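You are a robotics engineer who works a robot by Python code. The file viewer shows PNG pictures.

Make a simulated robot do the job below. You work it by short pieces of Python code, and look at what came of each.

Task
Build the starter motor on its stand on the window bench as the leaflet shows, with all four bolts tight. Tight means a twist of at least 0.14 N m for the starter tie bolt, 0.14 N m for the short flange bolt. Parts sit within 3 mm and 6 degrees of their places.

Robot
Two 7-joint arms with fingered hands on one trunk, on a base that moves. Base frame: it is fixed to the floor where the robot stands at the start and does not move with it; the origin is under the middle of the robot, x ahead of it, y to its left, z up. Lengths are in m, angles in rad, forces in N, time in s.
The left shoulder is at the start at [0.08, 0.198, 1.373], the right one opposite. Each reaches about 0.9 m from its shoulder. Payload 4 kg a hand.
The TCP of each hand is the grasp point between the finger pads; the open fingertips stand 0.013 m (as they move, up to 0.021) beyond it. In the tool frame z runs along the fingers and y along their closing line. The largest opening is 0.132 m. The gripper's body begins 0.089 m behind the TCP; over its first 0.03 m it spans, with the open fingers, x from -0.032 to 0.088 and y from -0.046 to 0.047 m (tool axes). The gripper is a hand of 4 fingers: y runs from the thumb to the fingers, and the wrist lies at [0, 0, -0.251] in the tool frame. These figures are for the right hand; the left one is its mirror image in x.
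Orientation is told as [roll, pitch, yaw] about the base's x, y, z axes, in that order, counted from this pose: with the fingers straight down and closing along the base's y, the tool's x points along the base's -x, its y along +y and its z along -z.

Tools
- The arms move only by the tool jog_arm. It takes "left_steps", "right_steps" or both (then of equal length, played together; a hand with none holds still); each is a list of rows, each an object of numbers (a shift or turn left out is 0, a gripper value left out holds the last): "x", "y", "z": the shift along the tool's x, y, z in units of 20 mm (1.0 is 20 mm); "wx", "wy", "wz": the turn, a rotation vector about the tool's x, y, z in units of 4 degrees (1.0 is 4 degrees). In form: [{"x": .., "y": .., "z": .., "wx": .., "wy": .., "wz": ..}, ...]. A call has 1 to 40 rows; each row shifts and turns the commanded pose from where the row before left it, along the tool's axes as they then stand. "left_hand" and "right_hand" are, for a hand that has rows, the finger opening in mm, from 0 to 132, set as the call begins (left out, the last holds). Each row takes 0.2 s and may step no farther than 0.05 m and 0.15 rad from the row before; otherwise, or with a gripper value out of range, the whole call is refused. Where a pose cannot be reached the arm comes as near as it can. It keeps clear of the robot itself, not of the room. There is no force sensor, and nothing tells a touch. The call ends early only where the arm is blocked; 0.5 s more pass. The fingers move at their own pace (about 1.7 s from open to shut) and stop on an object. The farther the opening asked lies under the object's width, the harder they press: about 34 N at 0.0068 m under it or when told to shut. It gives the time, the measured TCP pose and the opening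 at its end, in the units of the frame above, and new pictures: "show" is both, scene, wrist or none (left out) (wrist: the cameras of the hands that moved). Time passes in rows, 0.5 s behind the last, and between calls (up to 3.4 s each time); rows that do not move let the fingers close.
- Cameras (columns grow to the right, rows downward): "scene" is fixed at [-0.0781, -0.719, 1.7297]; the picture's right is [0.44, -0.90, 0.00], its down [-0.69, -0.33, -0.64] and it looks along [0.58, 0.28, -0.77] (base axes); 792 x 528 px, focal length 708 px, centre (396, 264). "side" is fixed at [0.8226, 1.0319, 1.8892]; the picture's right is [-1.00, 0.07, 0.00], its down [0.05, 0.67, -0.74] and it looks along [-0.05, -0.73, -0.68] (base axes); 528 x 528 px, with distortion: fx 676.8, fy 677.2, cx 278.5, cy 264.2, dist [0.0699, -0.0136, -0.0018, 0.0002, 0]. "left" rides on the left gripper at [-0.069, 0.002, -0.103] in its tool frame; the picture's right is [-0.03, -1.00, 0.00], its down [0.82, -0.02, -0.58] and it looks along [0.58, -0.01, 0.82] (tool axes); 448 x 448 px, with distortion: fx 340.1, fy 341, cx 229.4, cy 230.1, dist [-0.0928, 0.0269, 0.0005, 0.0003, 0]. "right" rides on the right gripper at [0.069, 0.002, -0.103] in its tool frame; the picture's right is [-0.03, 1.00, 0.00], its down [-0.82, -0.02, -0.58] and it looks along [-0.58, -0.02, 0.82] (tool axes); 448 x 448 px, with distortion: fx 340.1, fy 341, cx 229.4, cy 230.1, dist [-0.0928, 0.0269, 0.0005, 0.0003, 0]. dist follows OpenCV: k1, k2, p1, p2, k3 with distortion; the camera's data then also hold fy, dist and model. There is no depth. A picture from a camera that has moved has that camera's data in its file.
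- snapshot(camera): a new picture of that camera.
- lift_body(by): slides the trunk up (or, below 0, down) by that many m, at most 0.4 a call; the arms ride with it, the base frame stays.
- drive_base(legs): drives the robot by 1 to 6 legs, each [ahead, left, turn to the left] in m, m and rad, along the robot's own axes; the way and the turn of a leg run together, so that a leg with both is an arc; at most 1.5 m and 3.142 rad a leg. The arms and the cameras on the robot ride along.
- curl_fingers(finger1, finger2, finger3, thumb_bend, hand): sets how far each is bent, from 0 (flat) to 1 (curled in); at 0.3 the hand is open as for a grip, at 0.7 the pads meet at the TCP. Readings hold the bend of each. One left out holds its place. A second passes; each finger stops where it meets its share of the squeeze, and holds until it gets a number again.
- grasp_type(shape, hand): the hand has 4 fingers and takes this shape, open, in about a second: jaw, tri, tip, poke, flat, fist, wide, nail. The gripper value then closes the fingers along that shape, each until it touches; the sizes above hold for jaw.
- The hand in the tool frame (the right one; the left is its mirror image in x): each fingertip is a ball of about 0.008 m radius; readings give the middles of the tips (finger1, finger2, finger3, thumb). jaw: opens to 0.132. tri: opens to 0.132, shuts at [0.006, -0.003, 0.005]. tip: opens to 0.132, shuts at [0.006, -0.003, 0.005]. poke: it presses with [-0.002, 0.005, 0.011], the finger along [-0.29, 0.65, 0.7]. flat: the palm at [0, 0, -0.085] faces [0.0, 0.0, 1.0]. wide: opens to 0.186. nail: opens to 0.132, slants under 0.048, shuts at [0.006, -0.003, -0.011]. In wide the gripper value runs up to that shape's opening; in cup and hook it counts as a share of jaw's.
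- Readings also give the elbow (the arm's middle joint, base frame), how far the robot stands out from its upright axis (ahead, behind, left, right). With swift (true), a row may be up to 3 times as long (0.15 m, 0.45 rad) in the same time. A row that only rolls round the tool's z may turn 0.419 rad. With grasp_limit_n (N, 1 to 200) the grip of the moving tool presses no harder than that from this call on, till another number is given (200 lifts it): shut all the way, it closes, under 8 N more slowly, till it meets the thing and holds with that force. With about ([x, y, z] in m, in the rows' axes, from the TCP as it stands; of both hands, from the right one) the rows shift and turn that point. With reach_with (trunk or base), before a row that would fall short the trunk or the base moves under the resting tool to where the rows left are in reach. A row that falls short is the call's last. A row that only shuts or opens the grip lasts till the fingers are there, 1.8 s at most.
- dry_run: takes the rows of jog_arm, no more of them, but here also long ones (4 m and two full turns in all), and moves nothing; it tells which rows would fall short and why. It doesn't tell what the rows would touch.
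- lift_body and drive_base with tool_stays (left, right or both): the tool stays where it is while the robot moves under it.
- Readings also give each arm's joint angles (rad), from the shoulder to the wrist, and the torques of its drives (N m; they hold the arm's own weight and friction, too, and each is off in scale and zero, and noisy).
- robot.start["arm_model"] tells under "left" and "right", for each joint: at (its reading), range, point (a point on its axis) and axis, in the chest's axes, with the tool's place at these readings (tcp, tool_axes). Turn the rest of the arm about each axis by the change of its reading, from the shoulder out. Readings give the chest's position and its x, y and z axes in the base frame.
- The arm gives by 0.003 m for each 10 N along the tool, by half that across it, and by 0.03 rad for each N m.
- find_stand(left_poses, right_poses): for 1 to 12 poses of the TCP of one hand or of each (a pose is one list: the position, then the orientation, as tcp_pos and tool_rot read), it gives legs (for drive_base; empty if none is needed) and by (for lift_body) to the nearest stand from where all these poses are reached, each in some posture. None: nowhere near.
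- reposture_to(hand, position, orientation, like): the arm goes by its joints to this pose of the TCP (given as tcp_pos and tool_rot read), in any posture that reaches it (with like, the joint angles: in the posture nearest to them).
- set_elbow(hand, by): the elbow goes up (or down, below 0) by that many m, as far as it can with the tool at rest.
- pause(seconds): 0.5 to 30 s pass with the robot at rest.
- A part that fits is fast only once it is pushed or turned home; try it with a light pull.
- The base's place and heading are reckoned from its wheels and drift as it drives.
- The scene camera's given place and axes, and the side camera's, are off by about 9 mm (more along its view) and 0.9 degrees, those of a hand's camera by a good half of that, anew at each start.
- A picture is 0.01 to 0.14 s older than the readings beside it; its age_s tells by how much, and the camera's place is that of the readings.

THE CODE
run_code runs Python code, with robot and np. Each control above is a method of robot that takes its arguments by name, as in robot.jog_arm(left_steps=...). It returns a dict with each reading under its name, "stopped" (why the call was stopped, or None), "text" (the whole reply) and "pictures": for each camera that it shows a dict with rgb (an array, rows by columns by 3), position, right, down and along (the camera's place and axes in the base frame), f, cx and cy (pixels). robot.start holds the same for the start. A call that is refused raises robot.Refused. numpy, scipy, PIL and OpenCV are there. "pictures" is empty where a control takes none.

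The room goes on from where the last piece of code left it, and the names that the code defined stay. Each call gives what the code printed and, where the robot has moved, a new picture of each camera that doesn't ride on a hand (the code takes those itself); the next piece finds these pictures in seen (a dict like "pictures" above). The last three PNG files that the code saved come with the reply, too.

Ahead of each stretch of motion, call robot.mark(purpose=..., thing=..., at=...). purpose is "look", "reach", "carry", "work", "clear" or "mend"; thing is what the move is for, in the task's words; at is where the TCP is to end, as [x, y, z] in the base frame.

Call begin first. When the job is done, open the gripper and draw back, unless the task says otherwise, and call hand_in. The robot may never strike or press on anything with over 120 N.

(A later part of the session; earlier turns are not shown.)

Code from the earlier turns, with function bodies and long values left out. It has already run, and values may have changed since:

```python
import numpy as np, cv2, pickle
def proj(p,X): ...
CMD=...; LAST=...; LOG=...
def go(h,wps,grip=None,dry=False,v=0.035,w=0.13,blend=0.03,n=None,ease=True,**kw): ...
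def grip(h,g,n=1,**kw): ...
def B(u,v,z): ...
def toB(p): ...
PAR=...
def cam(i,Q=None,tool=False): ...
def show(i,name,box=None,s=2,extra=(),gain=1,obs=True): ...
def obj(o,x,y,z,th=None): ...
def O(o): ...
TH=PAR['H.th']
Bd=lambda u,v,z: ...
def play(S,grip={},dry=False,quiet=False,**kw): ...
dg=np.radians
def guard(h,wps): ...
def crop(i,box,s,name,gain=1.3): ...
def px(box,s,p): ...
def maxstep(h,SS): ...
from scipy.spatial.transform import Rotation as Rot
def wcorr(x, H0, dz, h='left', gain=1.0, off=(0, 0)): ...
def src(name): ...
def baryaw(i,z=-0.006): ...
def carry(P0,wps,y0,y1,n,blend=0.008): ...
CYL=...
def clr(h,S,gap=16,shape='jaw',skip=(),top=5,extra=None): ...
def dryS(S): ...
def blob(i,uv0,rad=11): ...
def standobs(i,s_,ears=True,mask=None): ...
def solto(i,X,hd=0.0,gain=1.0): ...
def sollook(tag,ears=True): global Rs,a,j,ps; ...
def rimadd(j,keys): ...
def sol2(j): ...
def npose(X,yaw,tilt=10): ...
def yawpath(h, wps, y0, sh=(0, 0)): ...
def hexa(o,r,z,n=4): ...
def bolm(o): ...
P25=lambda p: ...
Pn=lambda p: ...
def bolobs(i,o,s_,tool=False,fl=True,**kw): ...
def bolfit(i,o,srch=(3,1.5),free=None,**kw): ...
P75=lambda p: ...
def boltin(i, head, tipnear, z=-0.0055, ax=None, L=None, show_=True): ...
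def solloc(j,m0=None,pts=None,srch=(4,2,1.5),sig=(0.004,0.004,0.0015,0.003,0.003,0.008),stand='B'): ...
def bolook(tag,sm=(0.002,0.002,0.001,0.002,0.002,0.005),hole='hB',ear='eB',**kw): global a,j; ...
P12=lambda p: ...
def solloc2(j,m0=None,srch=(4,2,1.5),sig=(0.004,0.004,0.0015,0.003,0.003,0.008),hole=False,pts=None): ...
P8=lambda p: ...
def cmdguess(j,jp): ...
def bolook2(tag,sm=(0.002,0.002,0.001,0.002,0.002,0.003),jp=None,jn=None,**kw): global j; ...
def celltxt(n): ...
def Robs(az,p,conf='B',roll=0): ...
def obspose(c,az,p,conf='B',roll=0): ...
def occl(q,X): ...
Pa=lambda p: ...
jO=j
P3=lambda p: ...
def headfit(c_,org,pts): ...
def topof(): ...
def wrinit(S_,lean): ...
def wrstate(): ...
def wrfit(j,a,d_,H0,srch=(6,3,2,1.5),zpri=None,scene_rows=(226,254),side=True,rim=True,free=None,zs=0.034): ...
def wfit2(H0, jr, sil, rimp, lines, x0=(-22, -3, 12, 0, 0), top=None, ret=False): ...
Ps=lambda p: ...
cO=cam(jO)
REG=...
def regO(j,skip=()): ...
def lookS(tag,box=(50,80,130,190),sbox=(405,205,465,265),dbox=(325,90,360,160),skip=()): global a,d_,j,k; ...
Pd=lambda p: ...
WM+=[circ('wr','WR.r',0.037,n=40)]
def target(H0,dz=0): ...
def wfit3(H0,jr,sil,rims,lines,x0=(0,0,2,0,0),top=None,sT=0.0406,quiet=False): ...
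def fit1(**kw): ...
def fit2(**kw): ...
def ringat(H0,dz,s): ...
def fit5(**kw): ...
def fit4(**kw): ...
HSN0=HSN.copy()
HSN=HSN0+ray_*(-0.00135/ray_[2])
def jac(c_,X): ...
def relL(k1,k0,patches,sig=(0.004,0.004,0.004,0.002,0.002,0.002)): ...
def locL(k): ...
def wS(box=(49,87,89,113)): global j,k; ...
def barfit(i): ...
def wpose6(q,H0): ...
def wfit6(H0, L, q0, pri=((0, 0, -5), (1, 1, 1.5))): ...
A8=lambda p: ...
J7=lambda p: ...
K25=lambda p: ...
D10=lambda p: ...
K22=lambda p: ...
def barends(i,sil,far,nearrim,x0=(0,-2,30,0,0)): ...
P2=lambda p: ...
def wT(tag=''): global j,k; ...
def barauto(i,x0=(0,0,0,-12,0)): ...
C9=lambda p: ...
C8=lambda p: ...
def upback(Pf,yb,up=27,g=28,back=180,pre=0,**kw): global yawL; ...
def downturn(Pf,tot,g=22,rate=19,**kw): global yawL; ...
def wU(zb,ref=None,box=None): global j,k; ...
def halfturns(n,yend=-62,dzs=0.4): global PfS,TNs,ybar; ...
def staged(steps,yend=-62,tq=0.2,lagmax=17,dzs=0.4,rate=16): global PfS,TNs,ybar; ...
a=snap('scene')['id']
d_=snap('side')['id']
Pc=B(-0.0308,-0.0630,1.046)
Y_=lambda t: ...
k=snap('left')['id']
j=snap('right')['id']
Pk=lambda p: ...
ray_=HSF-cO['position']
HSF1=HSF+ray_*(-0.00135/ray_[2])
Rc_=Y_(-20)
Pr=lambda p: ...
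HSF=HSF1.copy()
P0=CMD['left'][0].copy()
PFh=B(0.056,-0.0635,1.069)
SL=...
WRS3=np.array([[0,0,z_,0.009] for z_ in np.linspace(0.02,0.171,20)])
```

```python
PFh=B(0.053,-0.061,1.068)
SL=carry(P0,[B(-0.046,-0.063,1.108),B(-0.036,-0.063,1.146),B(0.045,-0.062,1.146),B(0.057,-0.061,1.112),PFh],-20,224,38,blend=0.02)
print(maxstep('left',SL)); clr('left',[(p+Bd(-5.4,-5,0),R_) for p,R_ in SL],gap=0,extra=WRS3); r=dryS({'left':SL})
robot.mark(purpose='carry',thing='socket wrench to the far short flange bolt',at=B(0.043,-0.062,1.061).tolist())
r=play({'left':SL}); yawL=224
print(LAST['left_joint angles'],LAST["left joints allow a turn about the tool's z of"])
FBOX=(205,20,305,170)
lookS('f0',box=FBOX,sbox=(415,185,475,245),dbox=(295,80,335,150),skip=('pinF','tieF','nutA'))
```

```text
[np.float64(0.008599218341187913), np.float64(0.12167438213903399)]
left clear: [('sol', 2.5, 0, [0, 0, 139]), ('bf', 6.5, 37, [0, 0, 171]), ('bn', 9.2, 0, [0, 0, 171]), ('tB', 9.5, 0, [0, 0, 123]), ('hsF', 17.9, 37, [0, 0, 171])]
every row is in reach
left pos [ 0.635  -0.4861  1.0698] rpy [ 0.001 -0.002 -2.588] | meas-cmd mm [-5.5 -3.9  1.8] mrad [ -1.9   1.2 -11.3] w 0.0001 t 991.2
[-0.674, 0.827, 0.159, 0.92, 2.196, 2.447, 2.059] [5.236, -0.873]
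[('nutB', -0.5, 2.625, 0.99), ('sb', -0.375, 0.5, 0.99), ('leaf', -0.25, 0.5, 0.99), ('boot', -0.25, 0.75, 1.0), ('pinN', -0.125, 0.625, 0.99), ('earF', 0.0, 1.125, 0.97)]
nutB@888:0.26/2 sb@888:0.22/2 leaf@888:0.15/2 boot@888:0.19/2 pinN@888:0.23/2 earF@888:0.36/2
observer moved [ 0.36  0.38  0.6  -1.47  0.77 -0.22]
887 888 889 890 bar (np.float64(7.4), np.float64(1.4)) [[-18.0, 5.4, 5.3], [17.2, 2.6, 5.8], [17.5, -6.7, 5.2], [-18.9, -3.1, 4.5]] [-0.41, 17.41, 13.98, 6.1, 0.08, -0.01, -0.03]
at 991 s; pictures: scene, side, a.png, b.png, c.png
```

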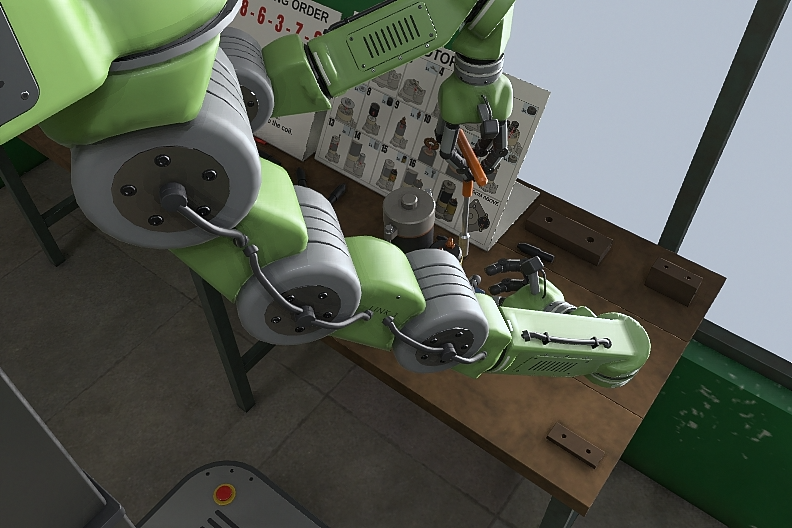

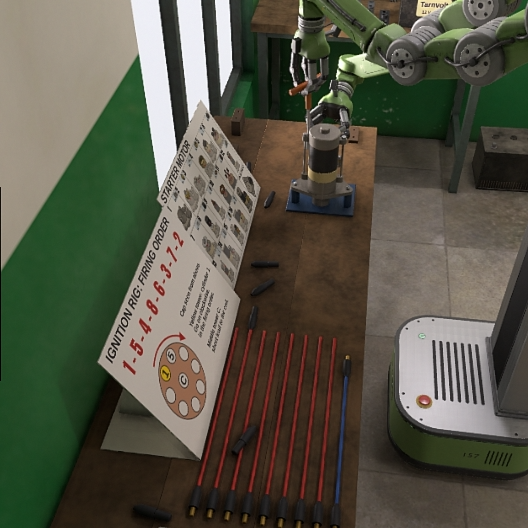

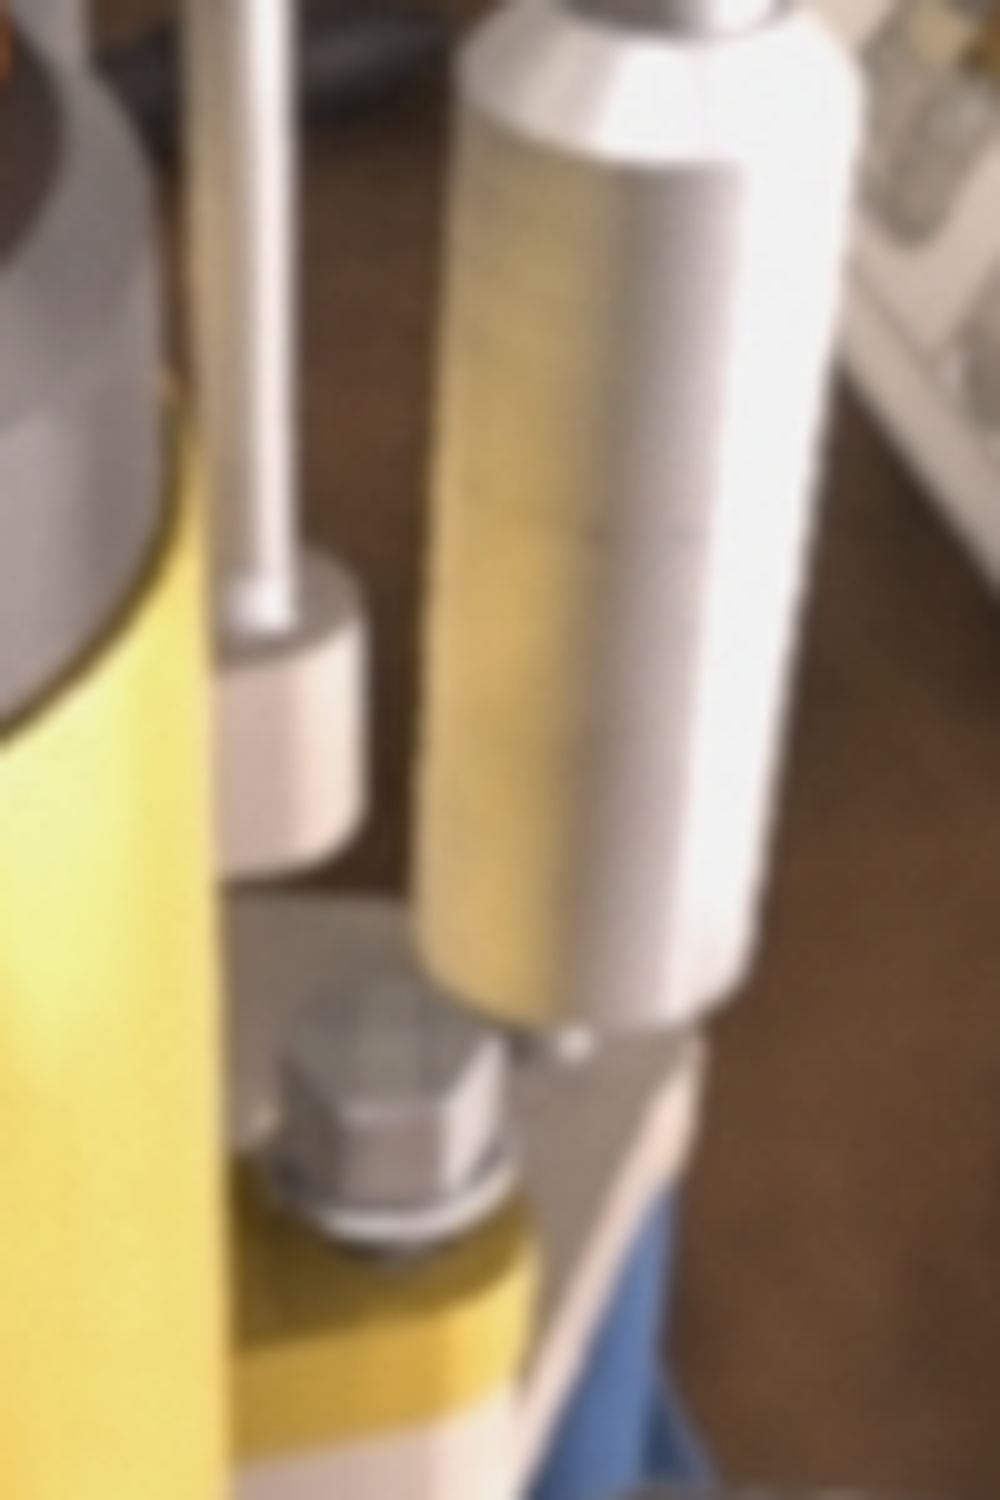

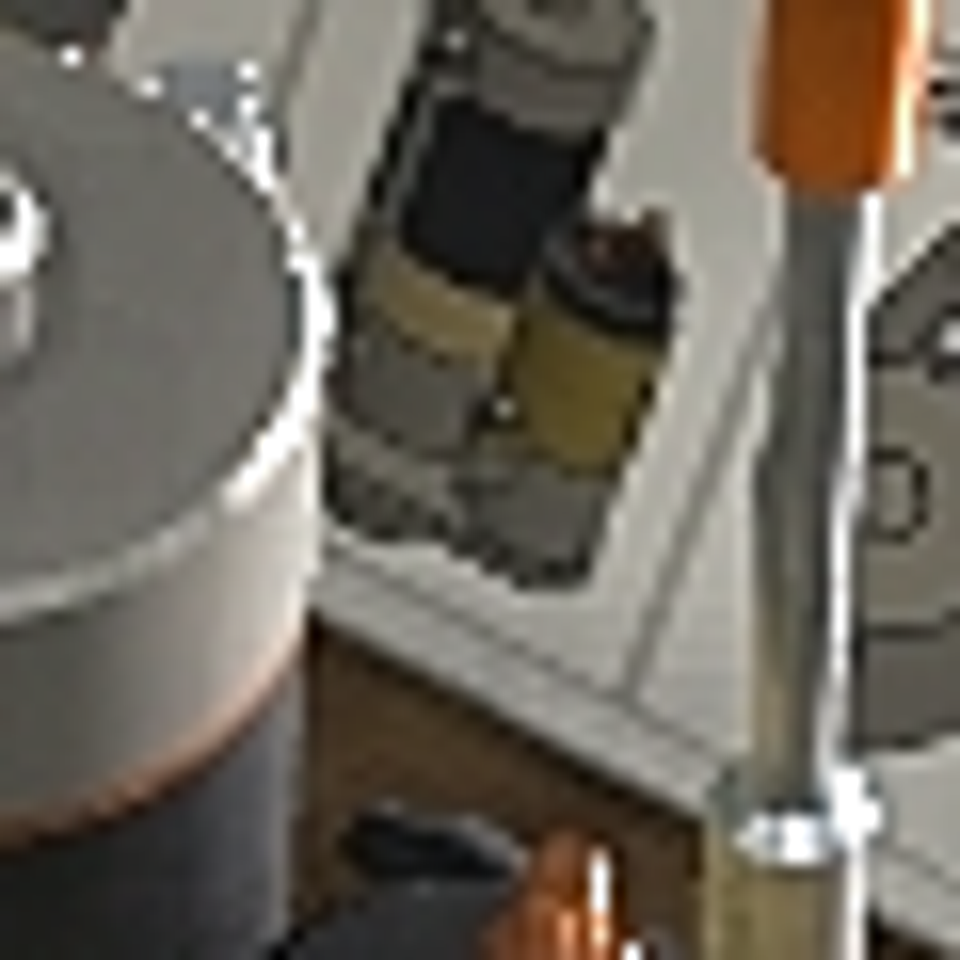

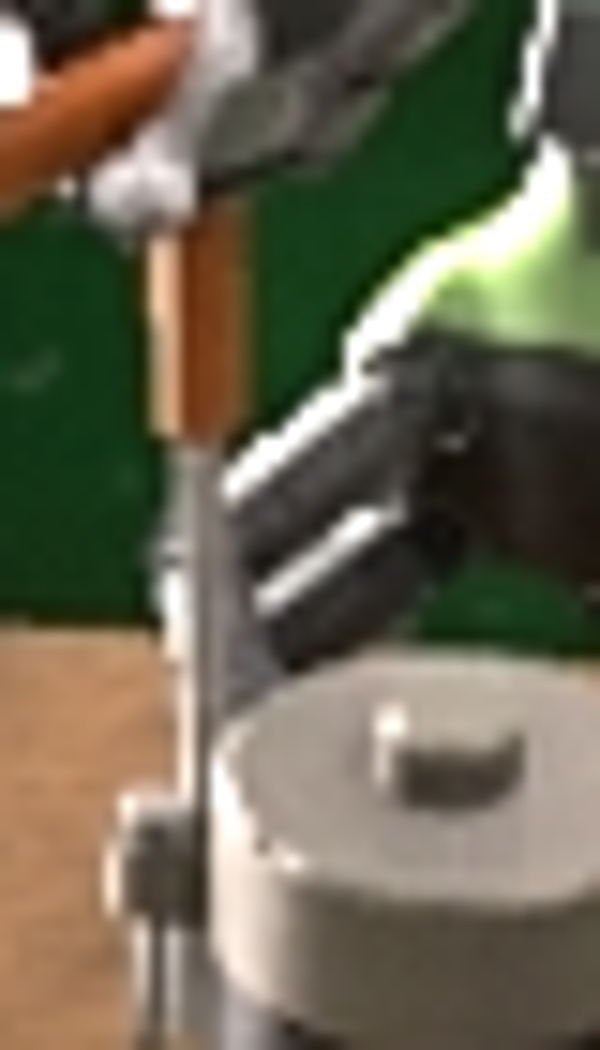

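```python
print(celltxt(420)[:700]); print(celltxt(381)[:700])
crop(a,(445,170,485,280),10,'a.png',1.3); crop(k,(60,0,400,400),2,'c.png')
for kk in (788,800): print({k_:v for k_,v in LOG[kk].items() if k_ not in('rgb',)}.keys())
print(np.array(proj(cam(a),HSF)).ravel(), np.array(proj(cam(j),HSF)).ravel())
show(j,'b.png',(220,100,290,160),14,gain=1.0,extra=[hexa('bf',0.00577,0),HSF[None]],obs=False); print(toB(O('bf')),np.degrees(PAR['bf.yaw']-TH) if 'bf.yaw' in PAR else [k_ for k_ in PAR if k_.startswith('bf')])
```

```text
--- code420
robot.mark(purpose='mend',thing='steady the cradle under the wrench bar',at=list(CMD['left'][0]))
grip('left',0,grasp_limit_n=7)
upd(robot.pause(seconds=0.8)); p=snap('right')
upd(robot.pause(seconds=0.8))
lookN('n3'); print(LAST['left_bend'],LAST['left_shape'],np.round(np.array(LAST['left_fingertips'])*1000,1).tolist(),baryaw(k,-0.009))
print(match(j,p['id'],(14,122,44,160),12))


--- code381
robot.mark(purpose='mend',thing='steady the cradle under the wrench bar',at=list(CMD['left'][0]))
grip('left',0,grasp_limit_n=7)
for dt in (0.5,1.0,1.2,0.9,1.5):
    upd(robot.pause(seconds=dt)); p=snap('right'); print(p['id'],LAST['t'],match(p['id'],407,(182,121,204,140)),np.round(LAST['left_bend'],3),LAST['left_grip_width'])
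lookF('w4')
im=np.hstack([LOG[385]['rgb'],LOG[k]['rgb']]); Image.fromarray(im).resize((1792,896),Image.BICUBIC).save('c.png')
print(LAST['left_fingertips'])


dict_keys(['position', 'right', 'down', 'along', 'f', 'cx', 'cy', 'fy', 'dist', 'model', 'age_s', 'cam', 'tag', 'epoch', 'id', 'read', 'cmd'])
dict_keys(['position', 'right', 'down', 'along', 'f', 'cx', 'cy', 'fy', 'dist', 'model', 'age_s', 'cam', 'tag', 'epoch', 'id', 'read', 'cmd'])
[456.0352 257.8481] [243.5895 124.4503]
[ 0.037  -0.0678  0.8823] ['bf.x', 'bf.y', 'bf.z', 'bf.th']
at 991 s; pictures: a.png, c.png, b.png
```

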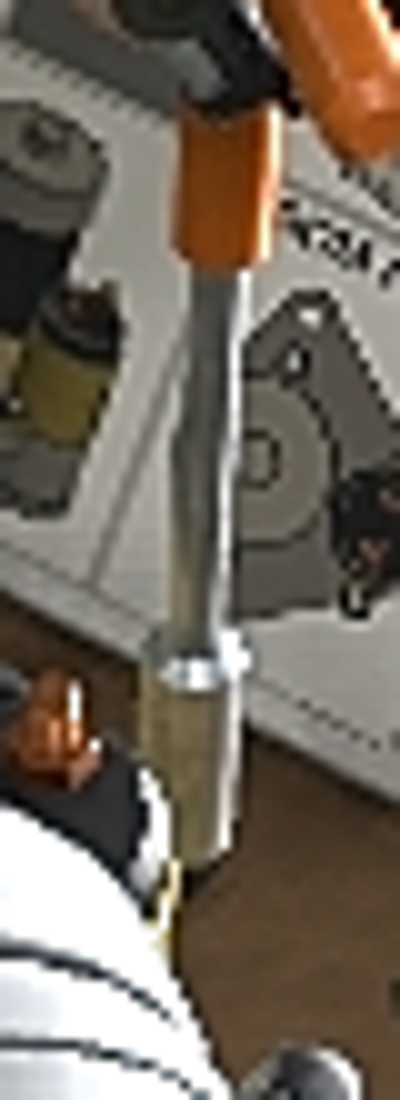

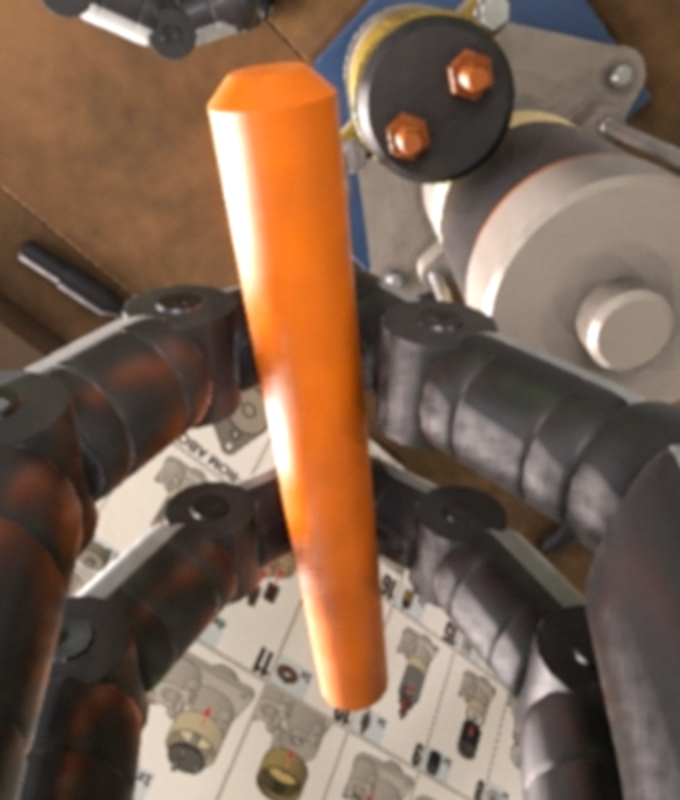

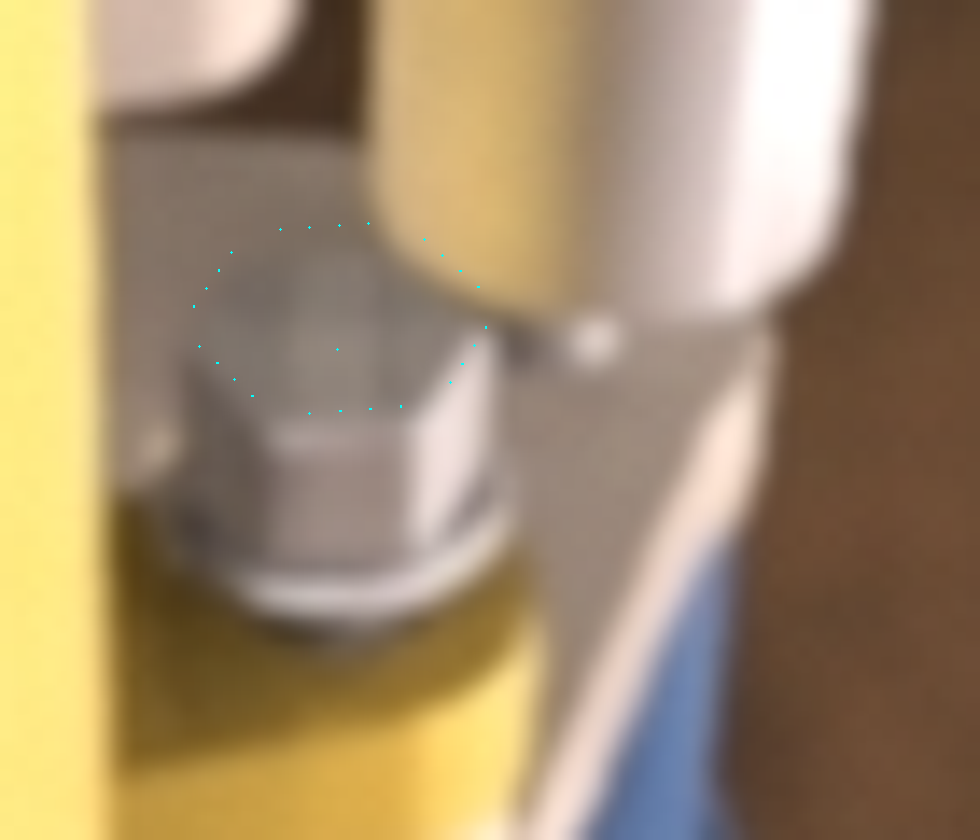

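```python
print(celltxt(574)[:1500]); src('headfit'); src('hexa'); src('show'); src('px')
sv_={k_:PAR[k_] for k_ in ('bf.x','bf.y','bf.z','bf.th')}; print(np.degrees(sv_['bf.th']-TH))
obj('bf',*HSF,TH+dg(48.9))
show(j,'a.png',(226,110,262,146),26,gain=1.3,extra=[hexa('bf',0.00577,0),HSF[None]],obs=False)
show(jO,'b.png',(226,110,262,146),26,gain=1.1,extra=[hexa('bf',0.00577,0),HSF[None]],obs=False)
show(880,'c.png',(226,110,262,146),26,gain=1.1,extra=[hexa('bf',0.00577,0),HSF[None]],obs=False)
```

```text
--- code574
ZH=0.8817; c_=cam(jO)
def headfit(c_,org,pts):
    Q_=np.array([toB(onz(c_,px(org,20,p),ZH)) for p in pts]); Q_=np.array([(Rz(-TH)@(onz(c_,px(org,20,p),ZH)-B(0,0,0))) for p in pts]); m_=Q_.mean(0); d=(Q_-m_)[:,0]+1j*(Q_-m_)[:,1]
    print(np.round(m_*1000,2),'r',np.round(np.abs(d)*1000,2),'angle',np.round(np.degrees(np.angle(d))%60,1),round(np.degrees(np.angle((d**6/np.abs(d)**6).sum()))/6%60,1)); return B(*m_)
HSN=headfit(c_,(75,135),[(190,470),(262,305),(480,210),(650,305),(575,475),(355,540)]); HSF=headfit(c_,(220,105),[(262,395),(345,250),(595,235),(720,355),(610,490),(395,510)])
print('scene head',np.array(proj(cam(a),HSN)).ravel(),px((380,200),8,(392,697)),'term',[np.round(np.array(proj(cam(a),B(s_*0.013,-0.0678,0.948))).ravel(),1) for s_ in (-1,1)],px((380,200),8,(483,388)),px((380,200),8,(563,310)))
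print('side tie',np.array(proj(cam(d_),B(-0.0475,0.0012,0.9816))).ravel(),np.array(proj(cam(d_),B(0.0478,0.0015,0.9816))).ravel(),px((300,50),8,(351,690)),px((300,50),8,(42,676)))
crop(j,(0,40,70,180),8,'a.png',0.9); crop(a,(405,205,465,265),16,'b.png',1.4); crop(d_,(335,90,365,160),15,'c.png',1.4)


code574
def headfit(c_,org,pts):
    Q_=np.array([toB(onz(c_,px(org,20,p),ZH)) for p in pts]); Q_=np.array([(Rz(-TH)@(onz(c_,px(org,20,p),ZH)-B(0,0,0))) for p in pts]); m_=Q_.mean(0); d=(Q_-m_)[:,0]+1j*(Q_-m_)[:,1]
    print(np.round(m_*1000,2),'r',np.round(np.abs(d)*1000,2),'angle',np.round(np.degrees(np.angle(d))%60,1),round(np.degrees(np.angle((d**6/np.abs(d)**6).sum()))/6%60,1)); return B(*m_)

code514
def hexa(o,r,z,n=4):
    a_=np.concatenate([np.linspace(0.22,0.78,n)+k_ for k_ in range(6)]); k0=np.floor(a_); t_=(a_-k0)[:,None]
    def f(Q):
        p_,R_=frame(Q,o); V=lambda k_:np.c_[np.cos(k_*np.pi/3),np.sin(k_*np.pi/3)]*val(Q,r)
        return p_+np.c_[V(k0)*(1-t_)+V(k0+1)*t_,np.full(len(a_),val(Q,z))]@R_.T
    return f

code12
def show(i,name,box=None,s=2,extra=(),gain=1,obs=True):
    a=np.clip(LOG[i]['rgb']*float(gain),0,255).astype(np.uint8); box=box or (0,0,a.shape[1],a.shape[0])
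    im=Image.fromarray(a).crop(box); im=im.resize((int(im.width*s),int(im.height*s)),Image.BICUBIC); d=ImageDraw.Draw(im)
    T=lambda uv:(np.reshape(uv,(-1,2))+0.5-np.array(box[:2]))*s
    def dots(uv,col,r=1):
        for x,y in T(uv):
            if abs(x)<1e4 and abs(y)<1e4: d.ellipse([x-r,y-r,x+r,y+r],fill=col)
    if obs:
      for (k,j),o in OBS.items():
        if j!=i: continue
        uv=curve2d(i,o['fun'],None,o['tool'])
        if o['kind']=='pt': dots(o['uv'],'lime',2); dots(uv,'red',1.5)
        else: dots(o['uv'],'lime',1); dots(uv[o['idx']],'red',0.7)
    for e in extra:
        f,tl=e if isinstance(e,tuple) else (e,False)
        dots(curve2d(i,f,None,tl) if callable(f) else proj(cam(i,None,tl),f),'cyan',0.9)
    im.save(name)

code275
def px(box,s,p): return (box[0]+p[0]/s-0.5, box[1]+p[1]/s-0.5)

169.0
at 991 s; pictures: a.png, b.png, c.png
```

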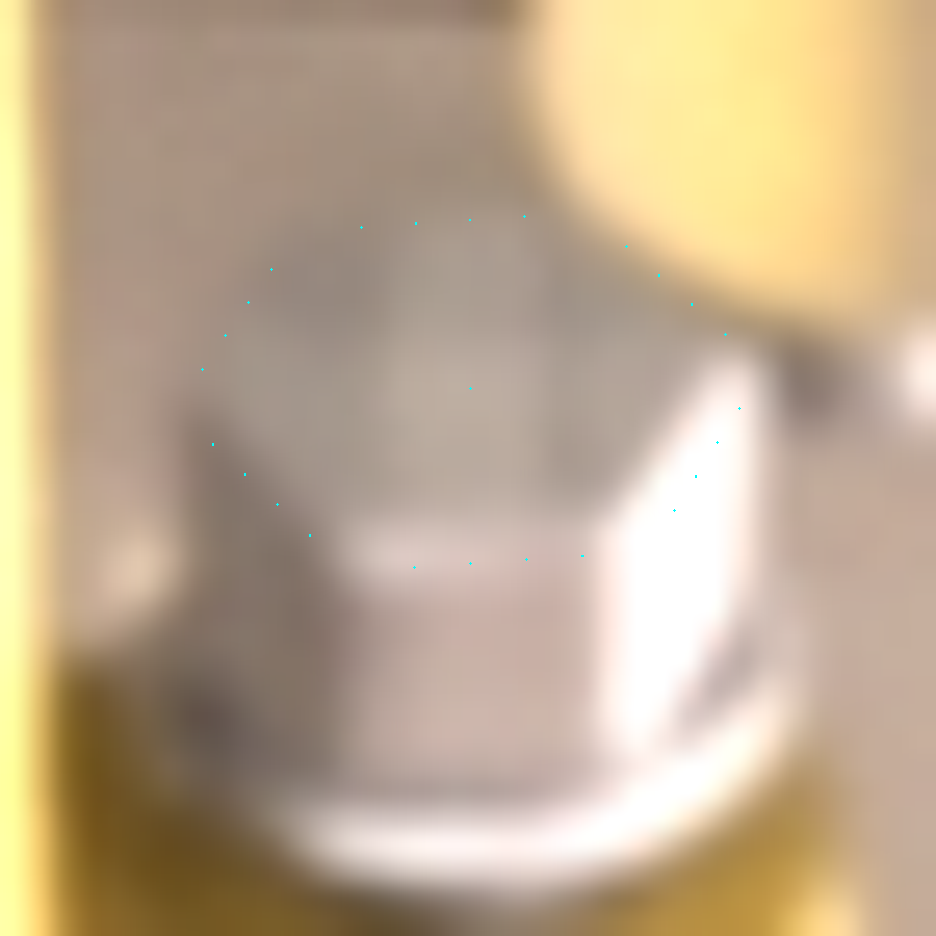

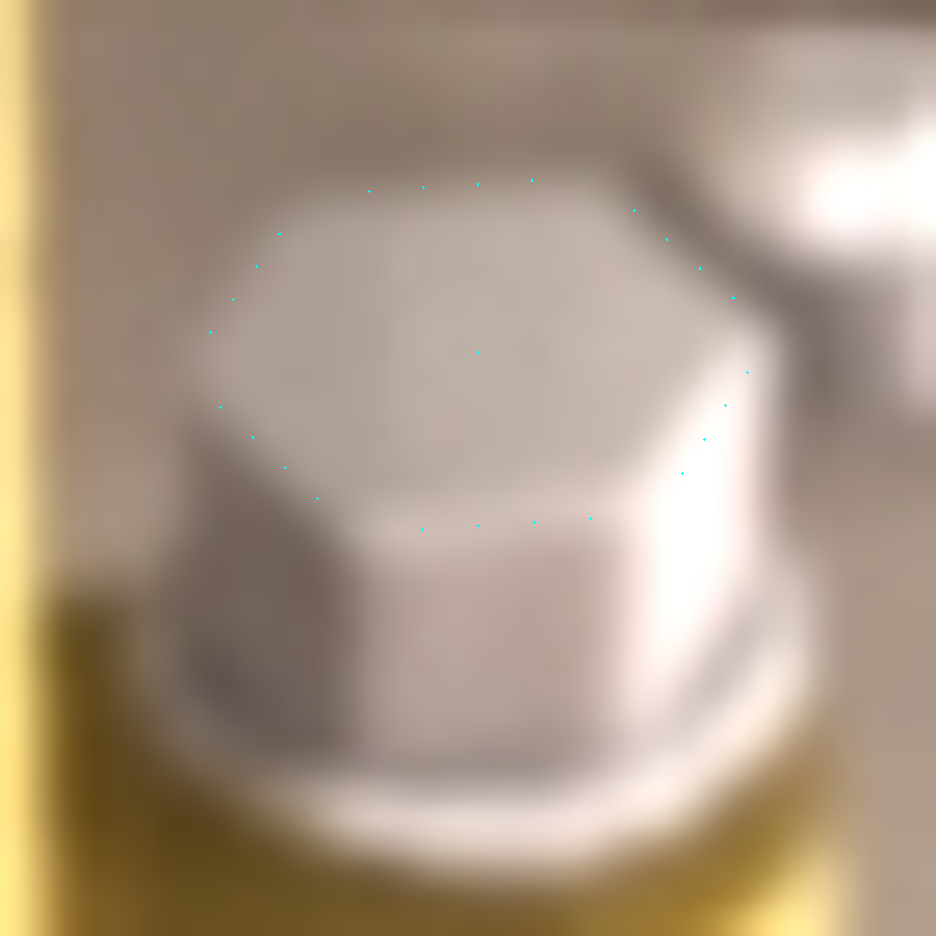

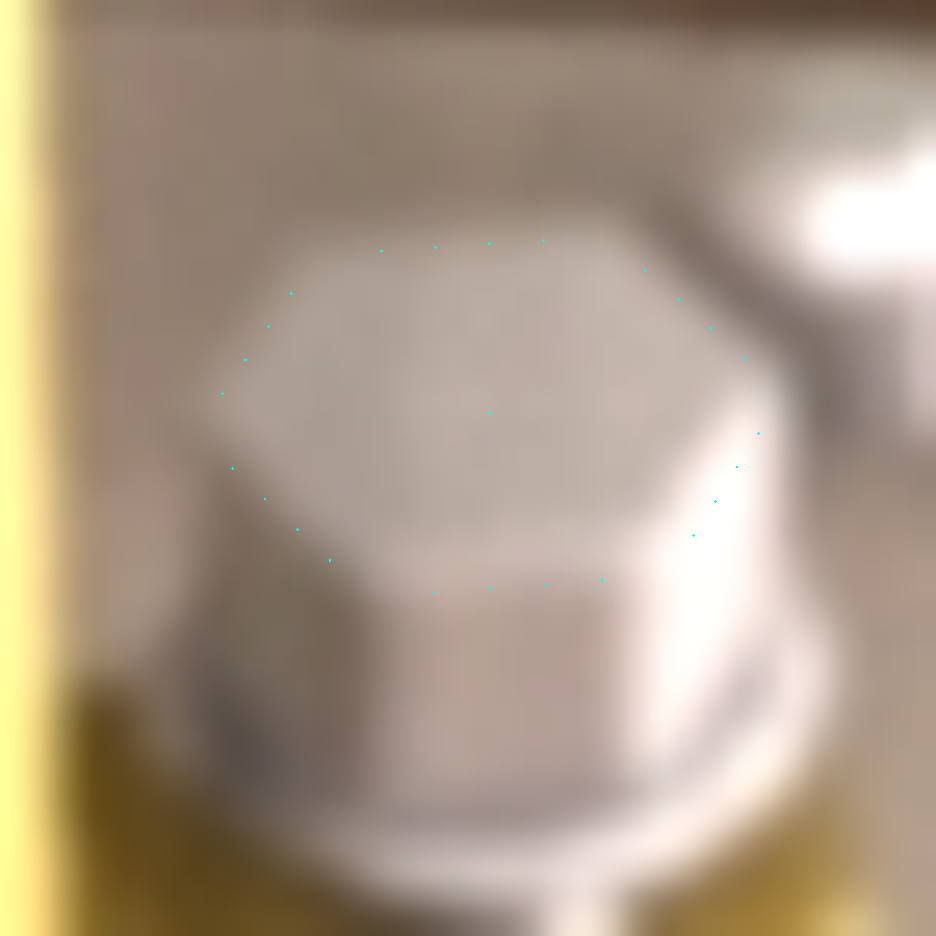

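```python
jO1,cO1,REG1=jO,cO,list(REG)
REG=[r_ for r_ in REG1 if r_[0] not in('nutA','nutB','earF')]+[('head',(233,127,255,140),0.8765)]
regO(880,skip=('pinN',)); cN=cam(880)
print('head px now',np.array(proj(cN,HSF)).ravel(),'ref',np.array(proj(cO1,HSF)).ravel())
jO=880; cO=cN; REG=[r_ for r_ in REG1 if r_[0]!='pinN']+[('head',(233,129,255,141),0.8765)]
regO(j,skip=('pinF',))
Pr=lambda p:px((205,20),10,p); Ps=lambda p:px((445,170),10,p); Pd=lambda p:px((295,80),15,p)
jf0,af0,df0,kf0=j,a,d_,k
xf0=wfit3(HSF,j,[(-1,Pr(p)) for p in ((452,200),(435,500),(413,880))]+[(1,Pr(p)) for p in ((835,350),(800,620),(757,930))],[(0,Pr(p),0.4) for p in ((440,985),(500,1018),(600,1033),(690,1015),(735,988))]+[(1,Pr(p),0.3) for p in ((472,100),(530,135),(610,160),(700,165))],
 [(a,0.124,Ps((222,238)),True,1),(a,0.15,Ps((228,140)),False,1),(a,0.08,Ps((205,480)),False,1),(a,0.03,Ps((192,720)),False,1),(a,0.0,Ps((185,832)),True,0.7),(d_,0.124,Pd((198,412)),True,0.5),(d_,0.15,Pd((199,280)),False,0.5)],x0=(10,0,8,0,0),top=(CMD['left'][0]+Bd(-5.4,-5.6,11.3),(3,3,1.0)),sT=0.0401)
show(j,'a.png',FBOX,8,gain=0.95,extra=WM+[hexa('bf',0.00577,0)],obs=False); show(a,'b.png',(445,170,485,280),10,gain=1.3,extra=WM,obs=False); show(d_,'c.png',(295,80,335,150),15,gain=1.3,extra=WM,obs=False)
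```

```text
[('sb', 0.125, 0.875, 0.99), ('pinF', 0.5, 1.25, 0.99), ('tieF', 0.375, 1.25, 1.0), ('leaf', 0.125, 1.125, 1.0), ('boot', 0.25, 0.875, 1.0), ('head', 0.5, 1.625, 0.99)]
sb@880:0.16/2 pinF@880:0.15/2 tieF@880:0.12/2 leaf@880:0.07/2 boot@880:0.06/2 head@880:0.06/2
observer moved [-0.06  0.44  0.69  0.28 -0.54  0.4 ]
head px now [244.433  124.6493] ref [243.8947 123.0445]
[('nutA', -0.875, -1.375, 0.99), ('nutB', -1.0, -1.375, 0.99), ('sb', -0.625, -0.25, 1.0), ('tieF', -0.625, -0.625, 1.0), ('leaf', -0.375, -0.5, 0.99), ('boot', -0.625, -0.25, 1.0), ('earF', -0.75, -1.0, 0.98), ('head', -1.0, -0.375, 0.98)]
nutA@888:0.08/2 nutB@888:0.09/2 sb@888:0.14/2 tieF@888:0.03/2 leaf@888:0.17/2 boot@888:0.03/2 earF@888:0.28/2 head@888:0.51/2
observer moved [ 0.25 -0.23 -0.41 -0.75 -0.91 -0.35]
socket rel head [ 7.32 -6.48 10.1 ] lean [1.41 1.67] sd [0.12 0.26 0.18 0.19 0.17] chi2 25.9
res [-0.4  0.6  2.  -0.3 -1.  -1.  -0.4  0.8  1.6  1.3 -0.1 -0.6  0.2 -0.7 -0.4 -0.3 -0.6 -0.8  0.3  2.2  1.9  0.  -0.9 -0.2 -0.9  0.5 -0.6  1. ] 
top-reading [ 0.7 -2.3 10.5] top-cmd [-3.9 -7.3 12.3]
at 991 s; pictures: a.png, b.png, c.png
```

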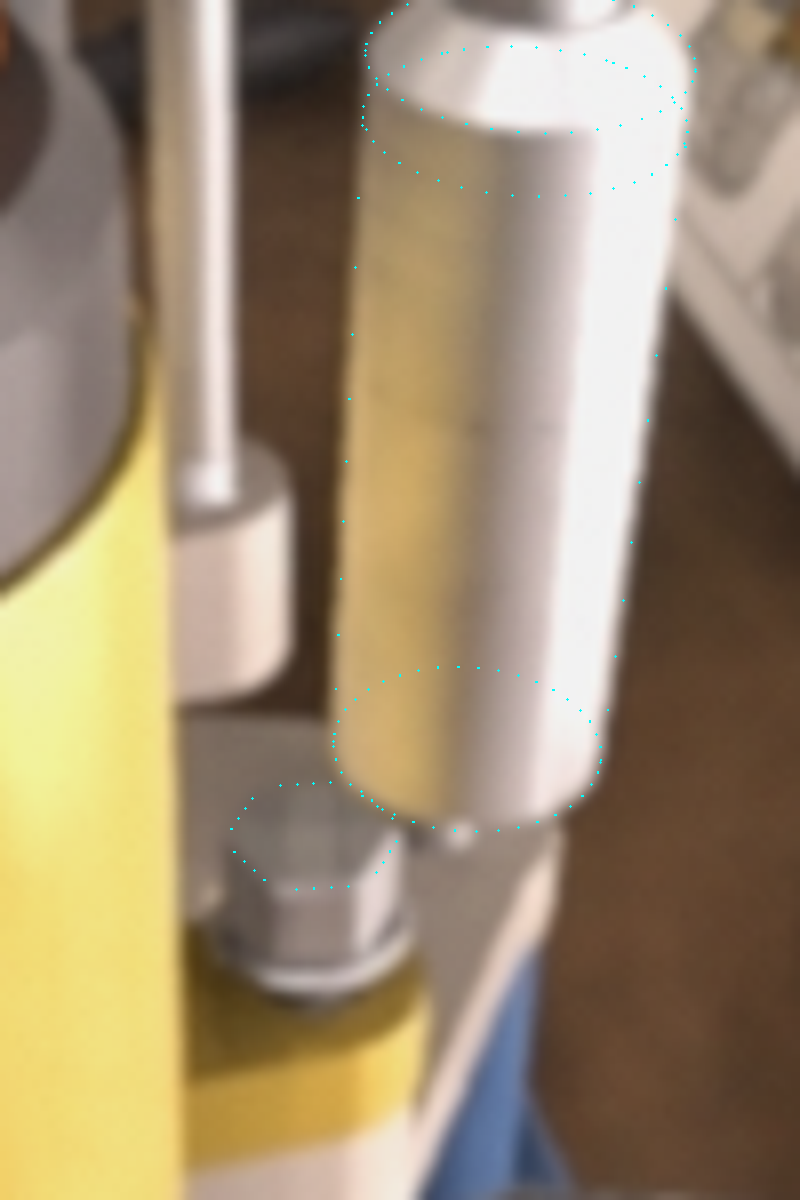

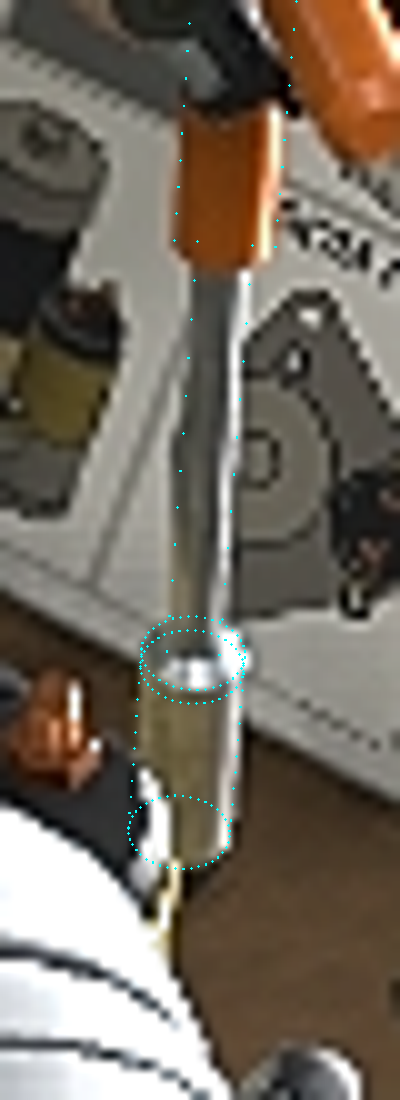

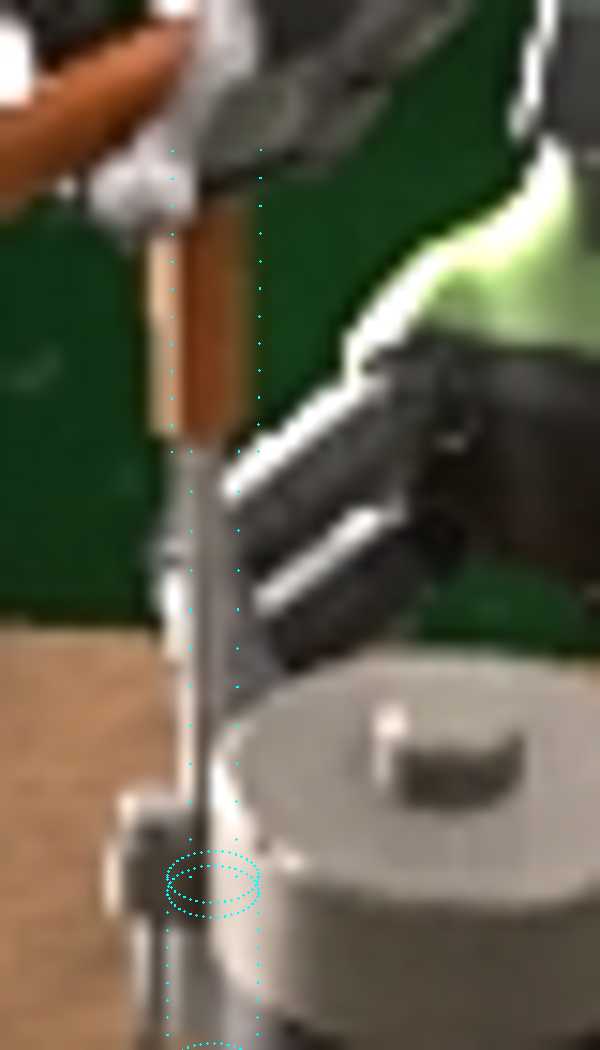

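```python
P1,R1=wcorr(xf0,HSF,2.6,off=(0.5,0))
Q=Rot.from_rotvec([0,0,dg(-2.3)]).as_matrix(); Sx=HSF.copy(); Sx[2]=P1[2]; P1=Sx+Q@(P1-Sx); R1=Q@R1; yawL=221.7
print(toB(CMD['left'][0]),toB(P1))
robot.mark(purpose='carry',thing='socket wrench upright over the far short flange bolt',at=P1.tolist())
r=go('left',[(P1+Bd(1.5,-1,2.5),R1),(P1,R1)],n=8,blend=0.003)
SKF=('pinF','tieF')
lookS('f1',box=FBOX,sbox=(440,175,480,275),dbox=(295,80,335,150),skip=SKF)
show(j,'a.png',FBOX,10,gain=0.95,extra=[ringat(HSF,2.6,0),ringat(HSF,2.6,0.0401)],obs=False); crop(a,(445,170,485,280),10,'b.png',1.3)
```

```text
[ 0.053 -0.061  1.068] [ 0.0421 -0.0599  1.061 ]
left pos [ 0.624  -0.485   1.0625] rpy [-0.002  0.036 -2.627] | meas-cmd mm [-6.1 -6.1  1.5] mrad [ -2.5   0.8 -10.2] w 0.0001 t 993.3
[('nutA', -0.625, -1.25, 0.99), ('nutB', -0.875, -1.25, 0.99), ('sb', -0.375, -0.25, 1.0), ('leaf', -0.25, -0.5, 1.0), ('boot', -0.5, -0.25, 1.0), ('earF', -0.625, -0.75, 0.99), ('head', -0.625, -0.5, 0.98)]
nutA@892:0.09/2 nutB@892:0.04/2 sb@892:0.13/2 leaf@892:0.09/2 boot@892:0.02/2 earF@892:0.18/2 head@892:0.22/2
observer moved [ 0.2  -0.14 -0.39 -0.99 -0.59 -0.25]
891 892 893 894 bar (np.float64(7.0), np.float64(1.22)) [[-18.0, 5.4, 5.3], [17.2, 2.6, 5.8], [17.5, -6.7, 5.2], [-18.9, -3.1, 4.5]] [-0.37, 16.84, 14.06, 6.33, 0.06, -0.09, -0.07]
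at 993 s; pictures: scene, side, c.png, a.png, b.png
```

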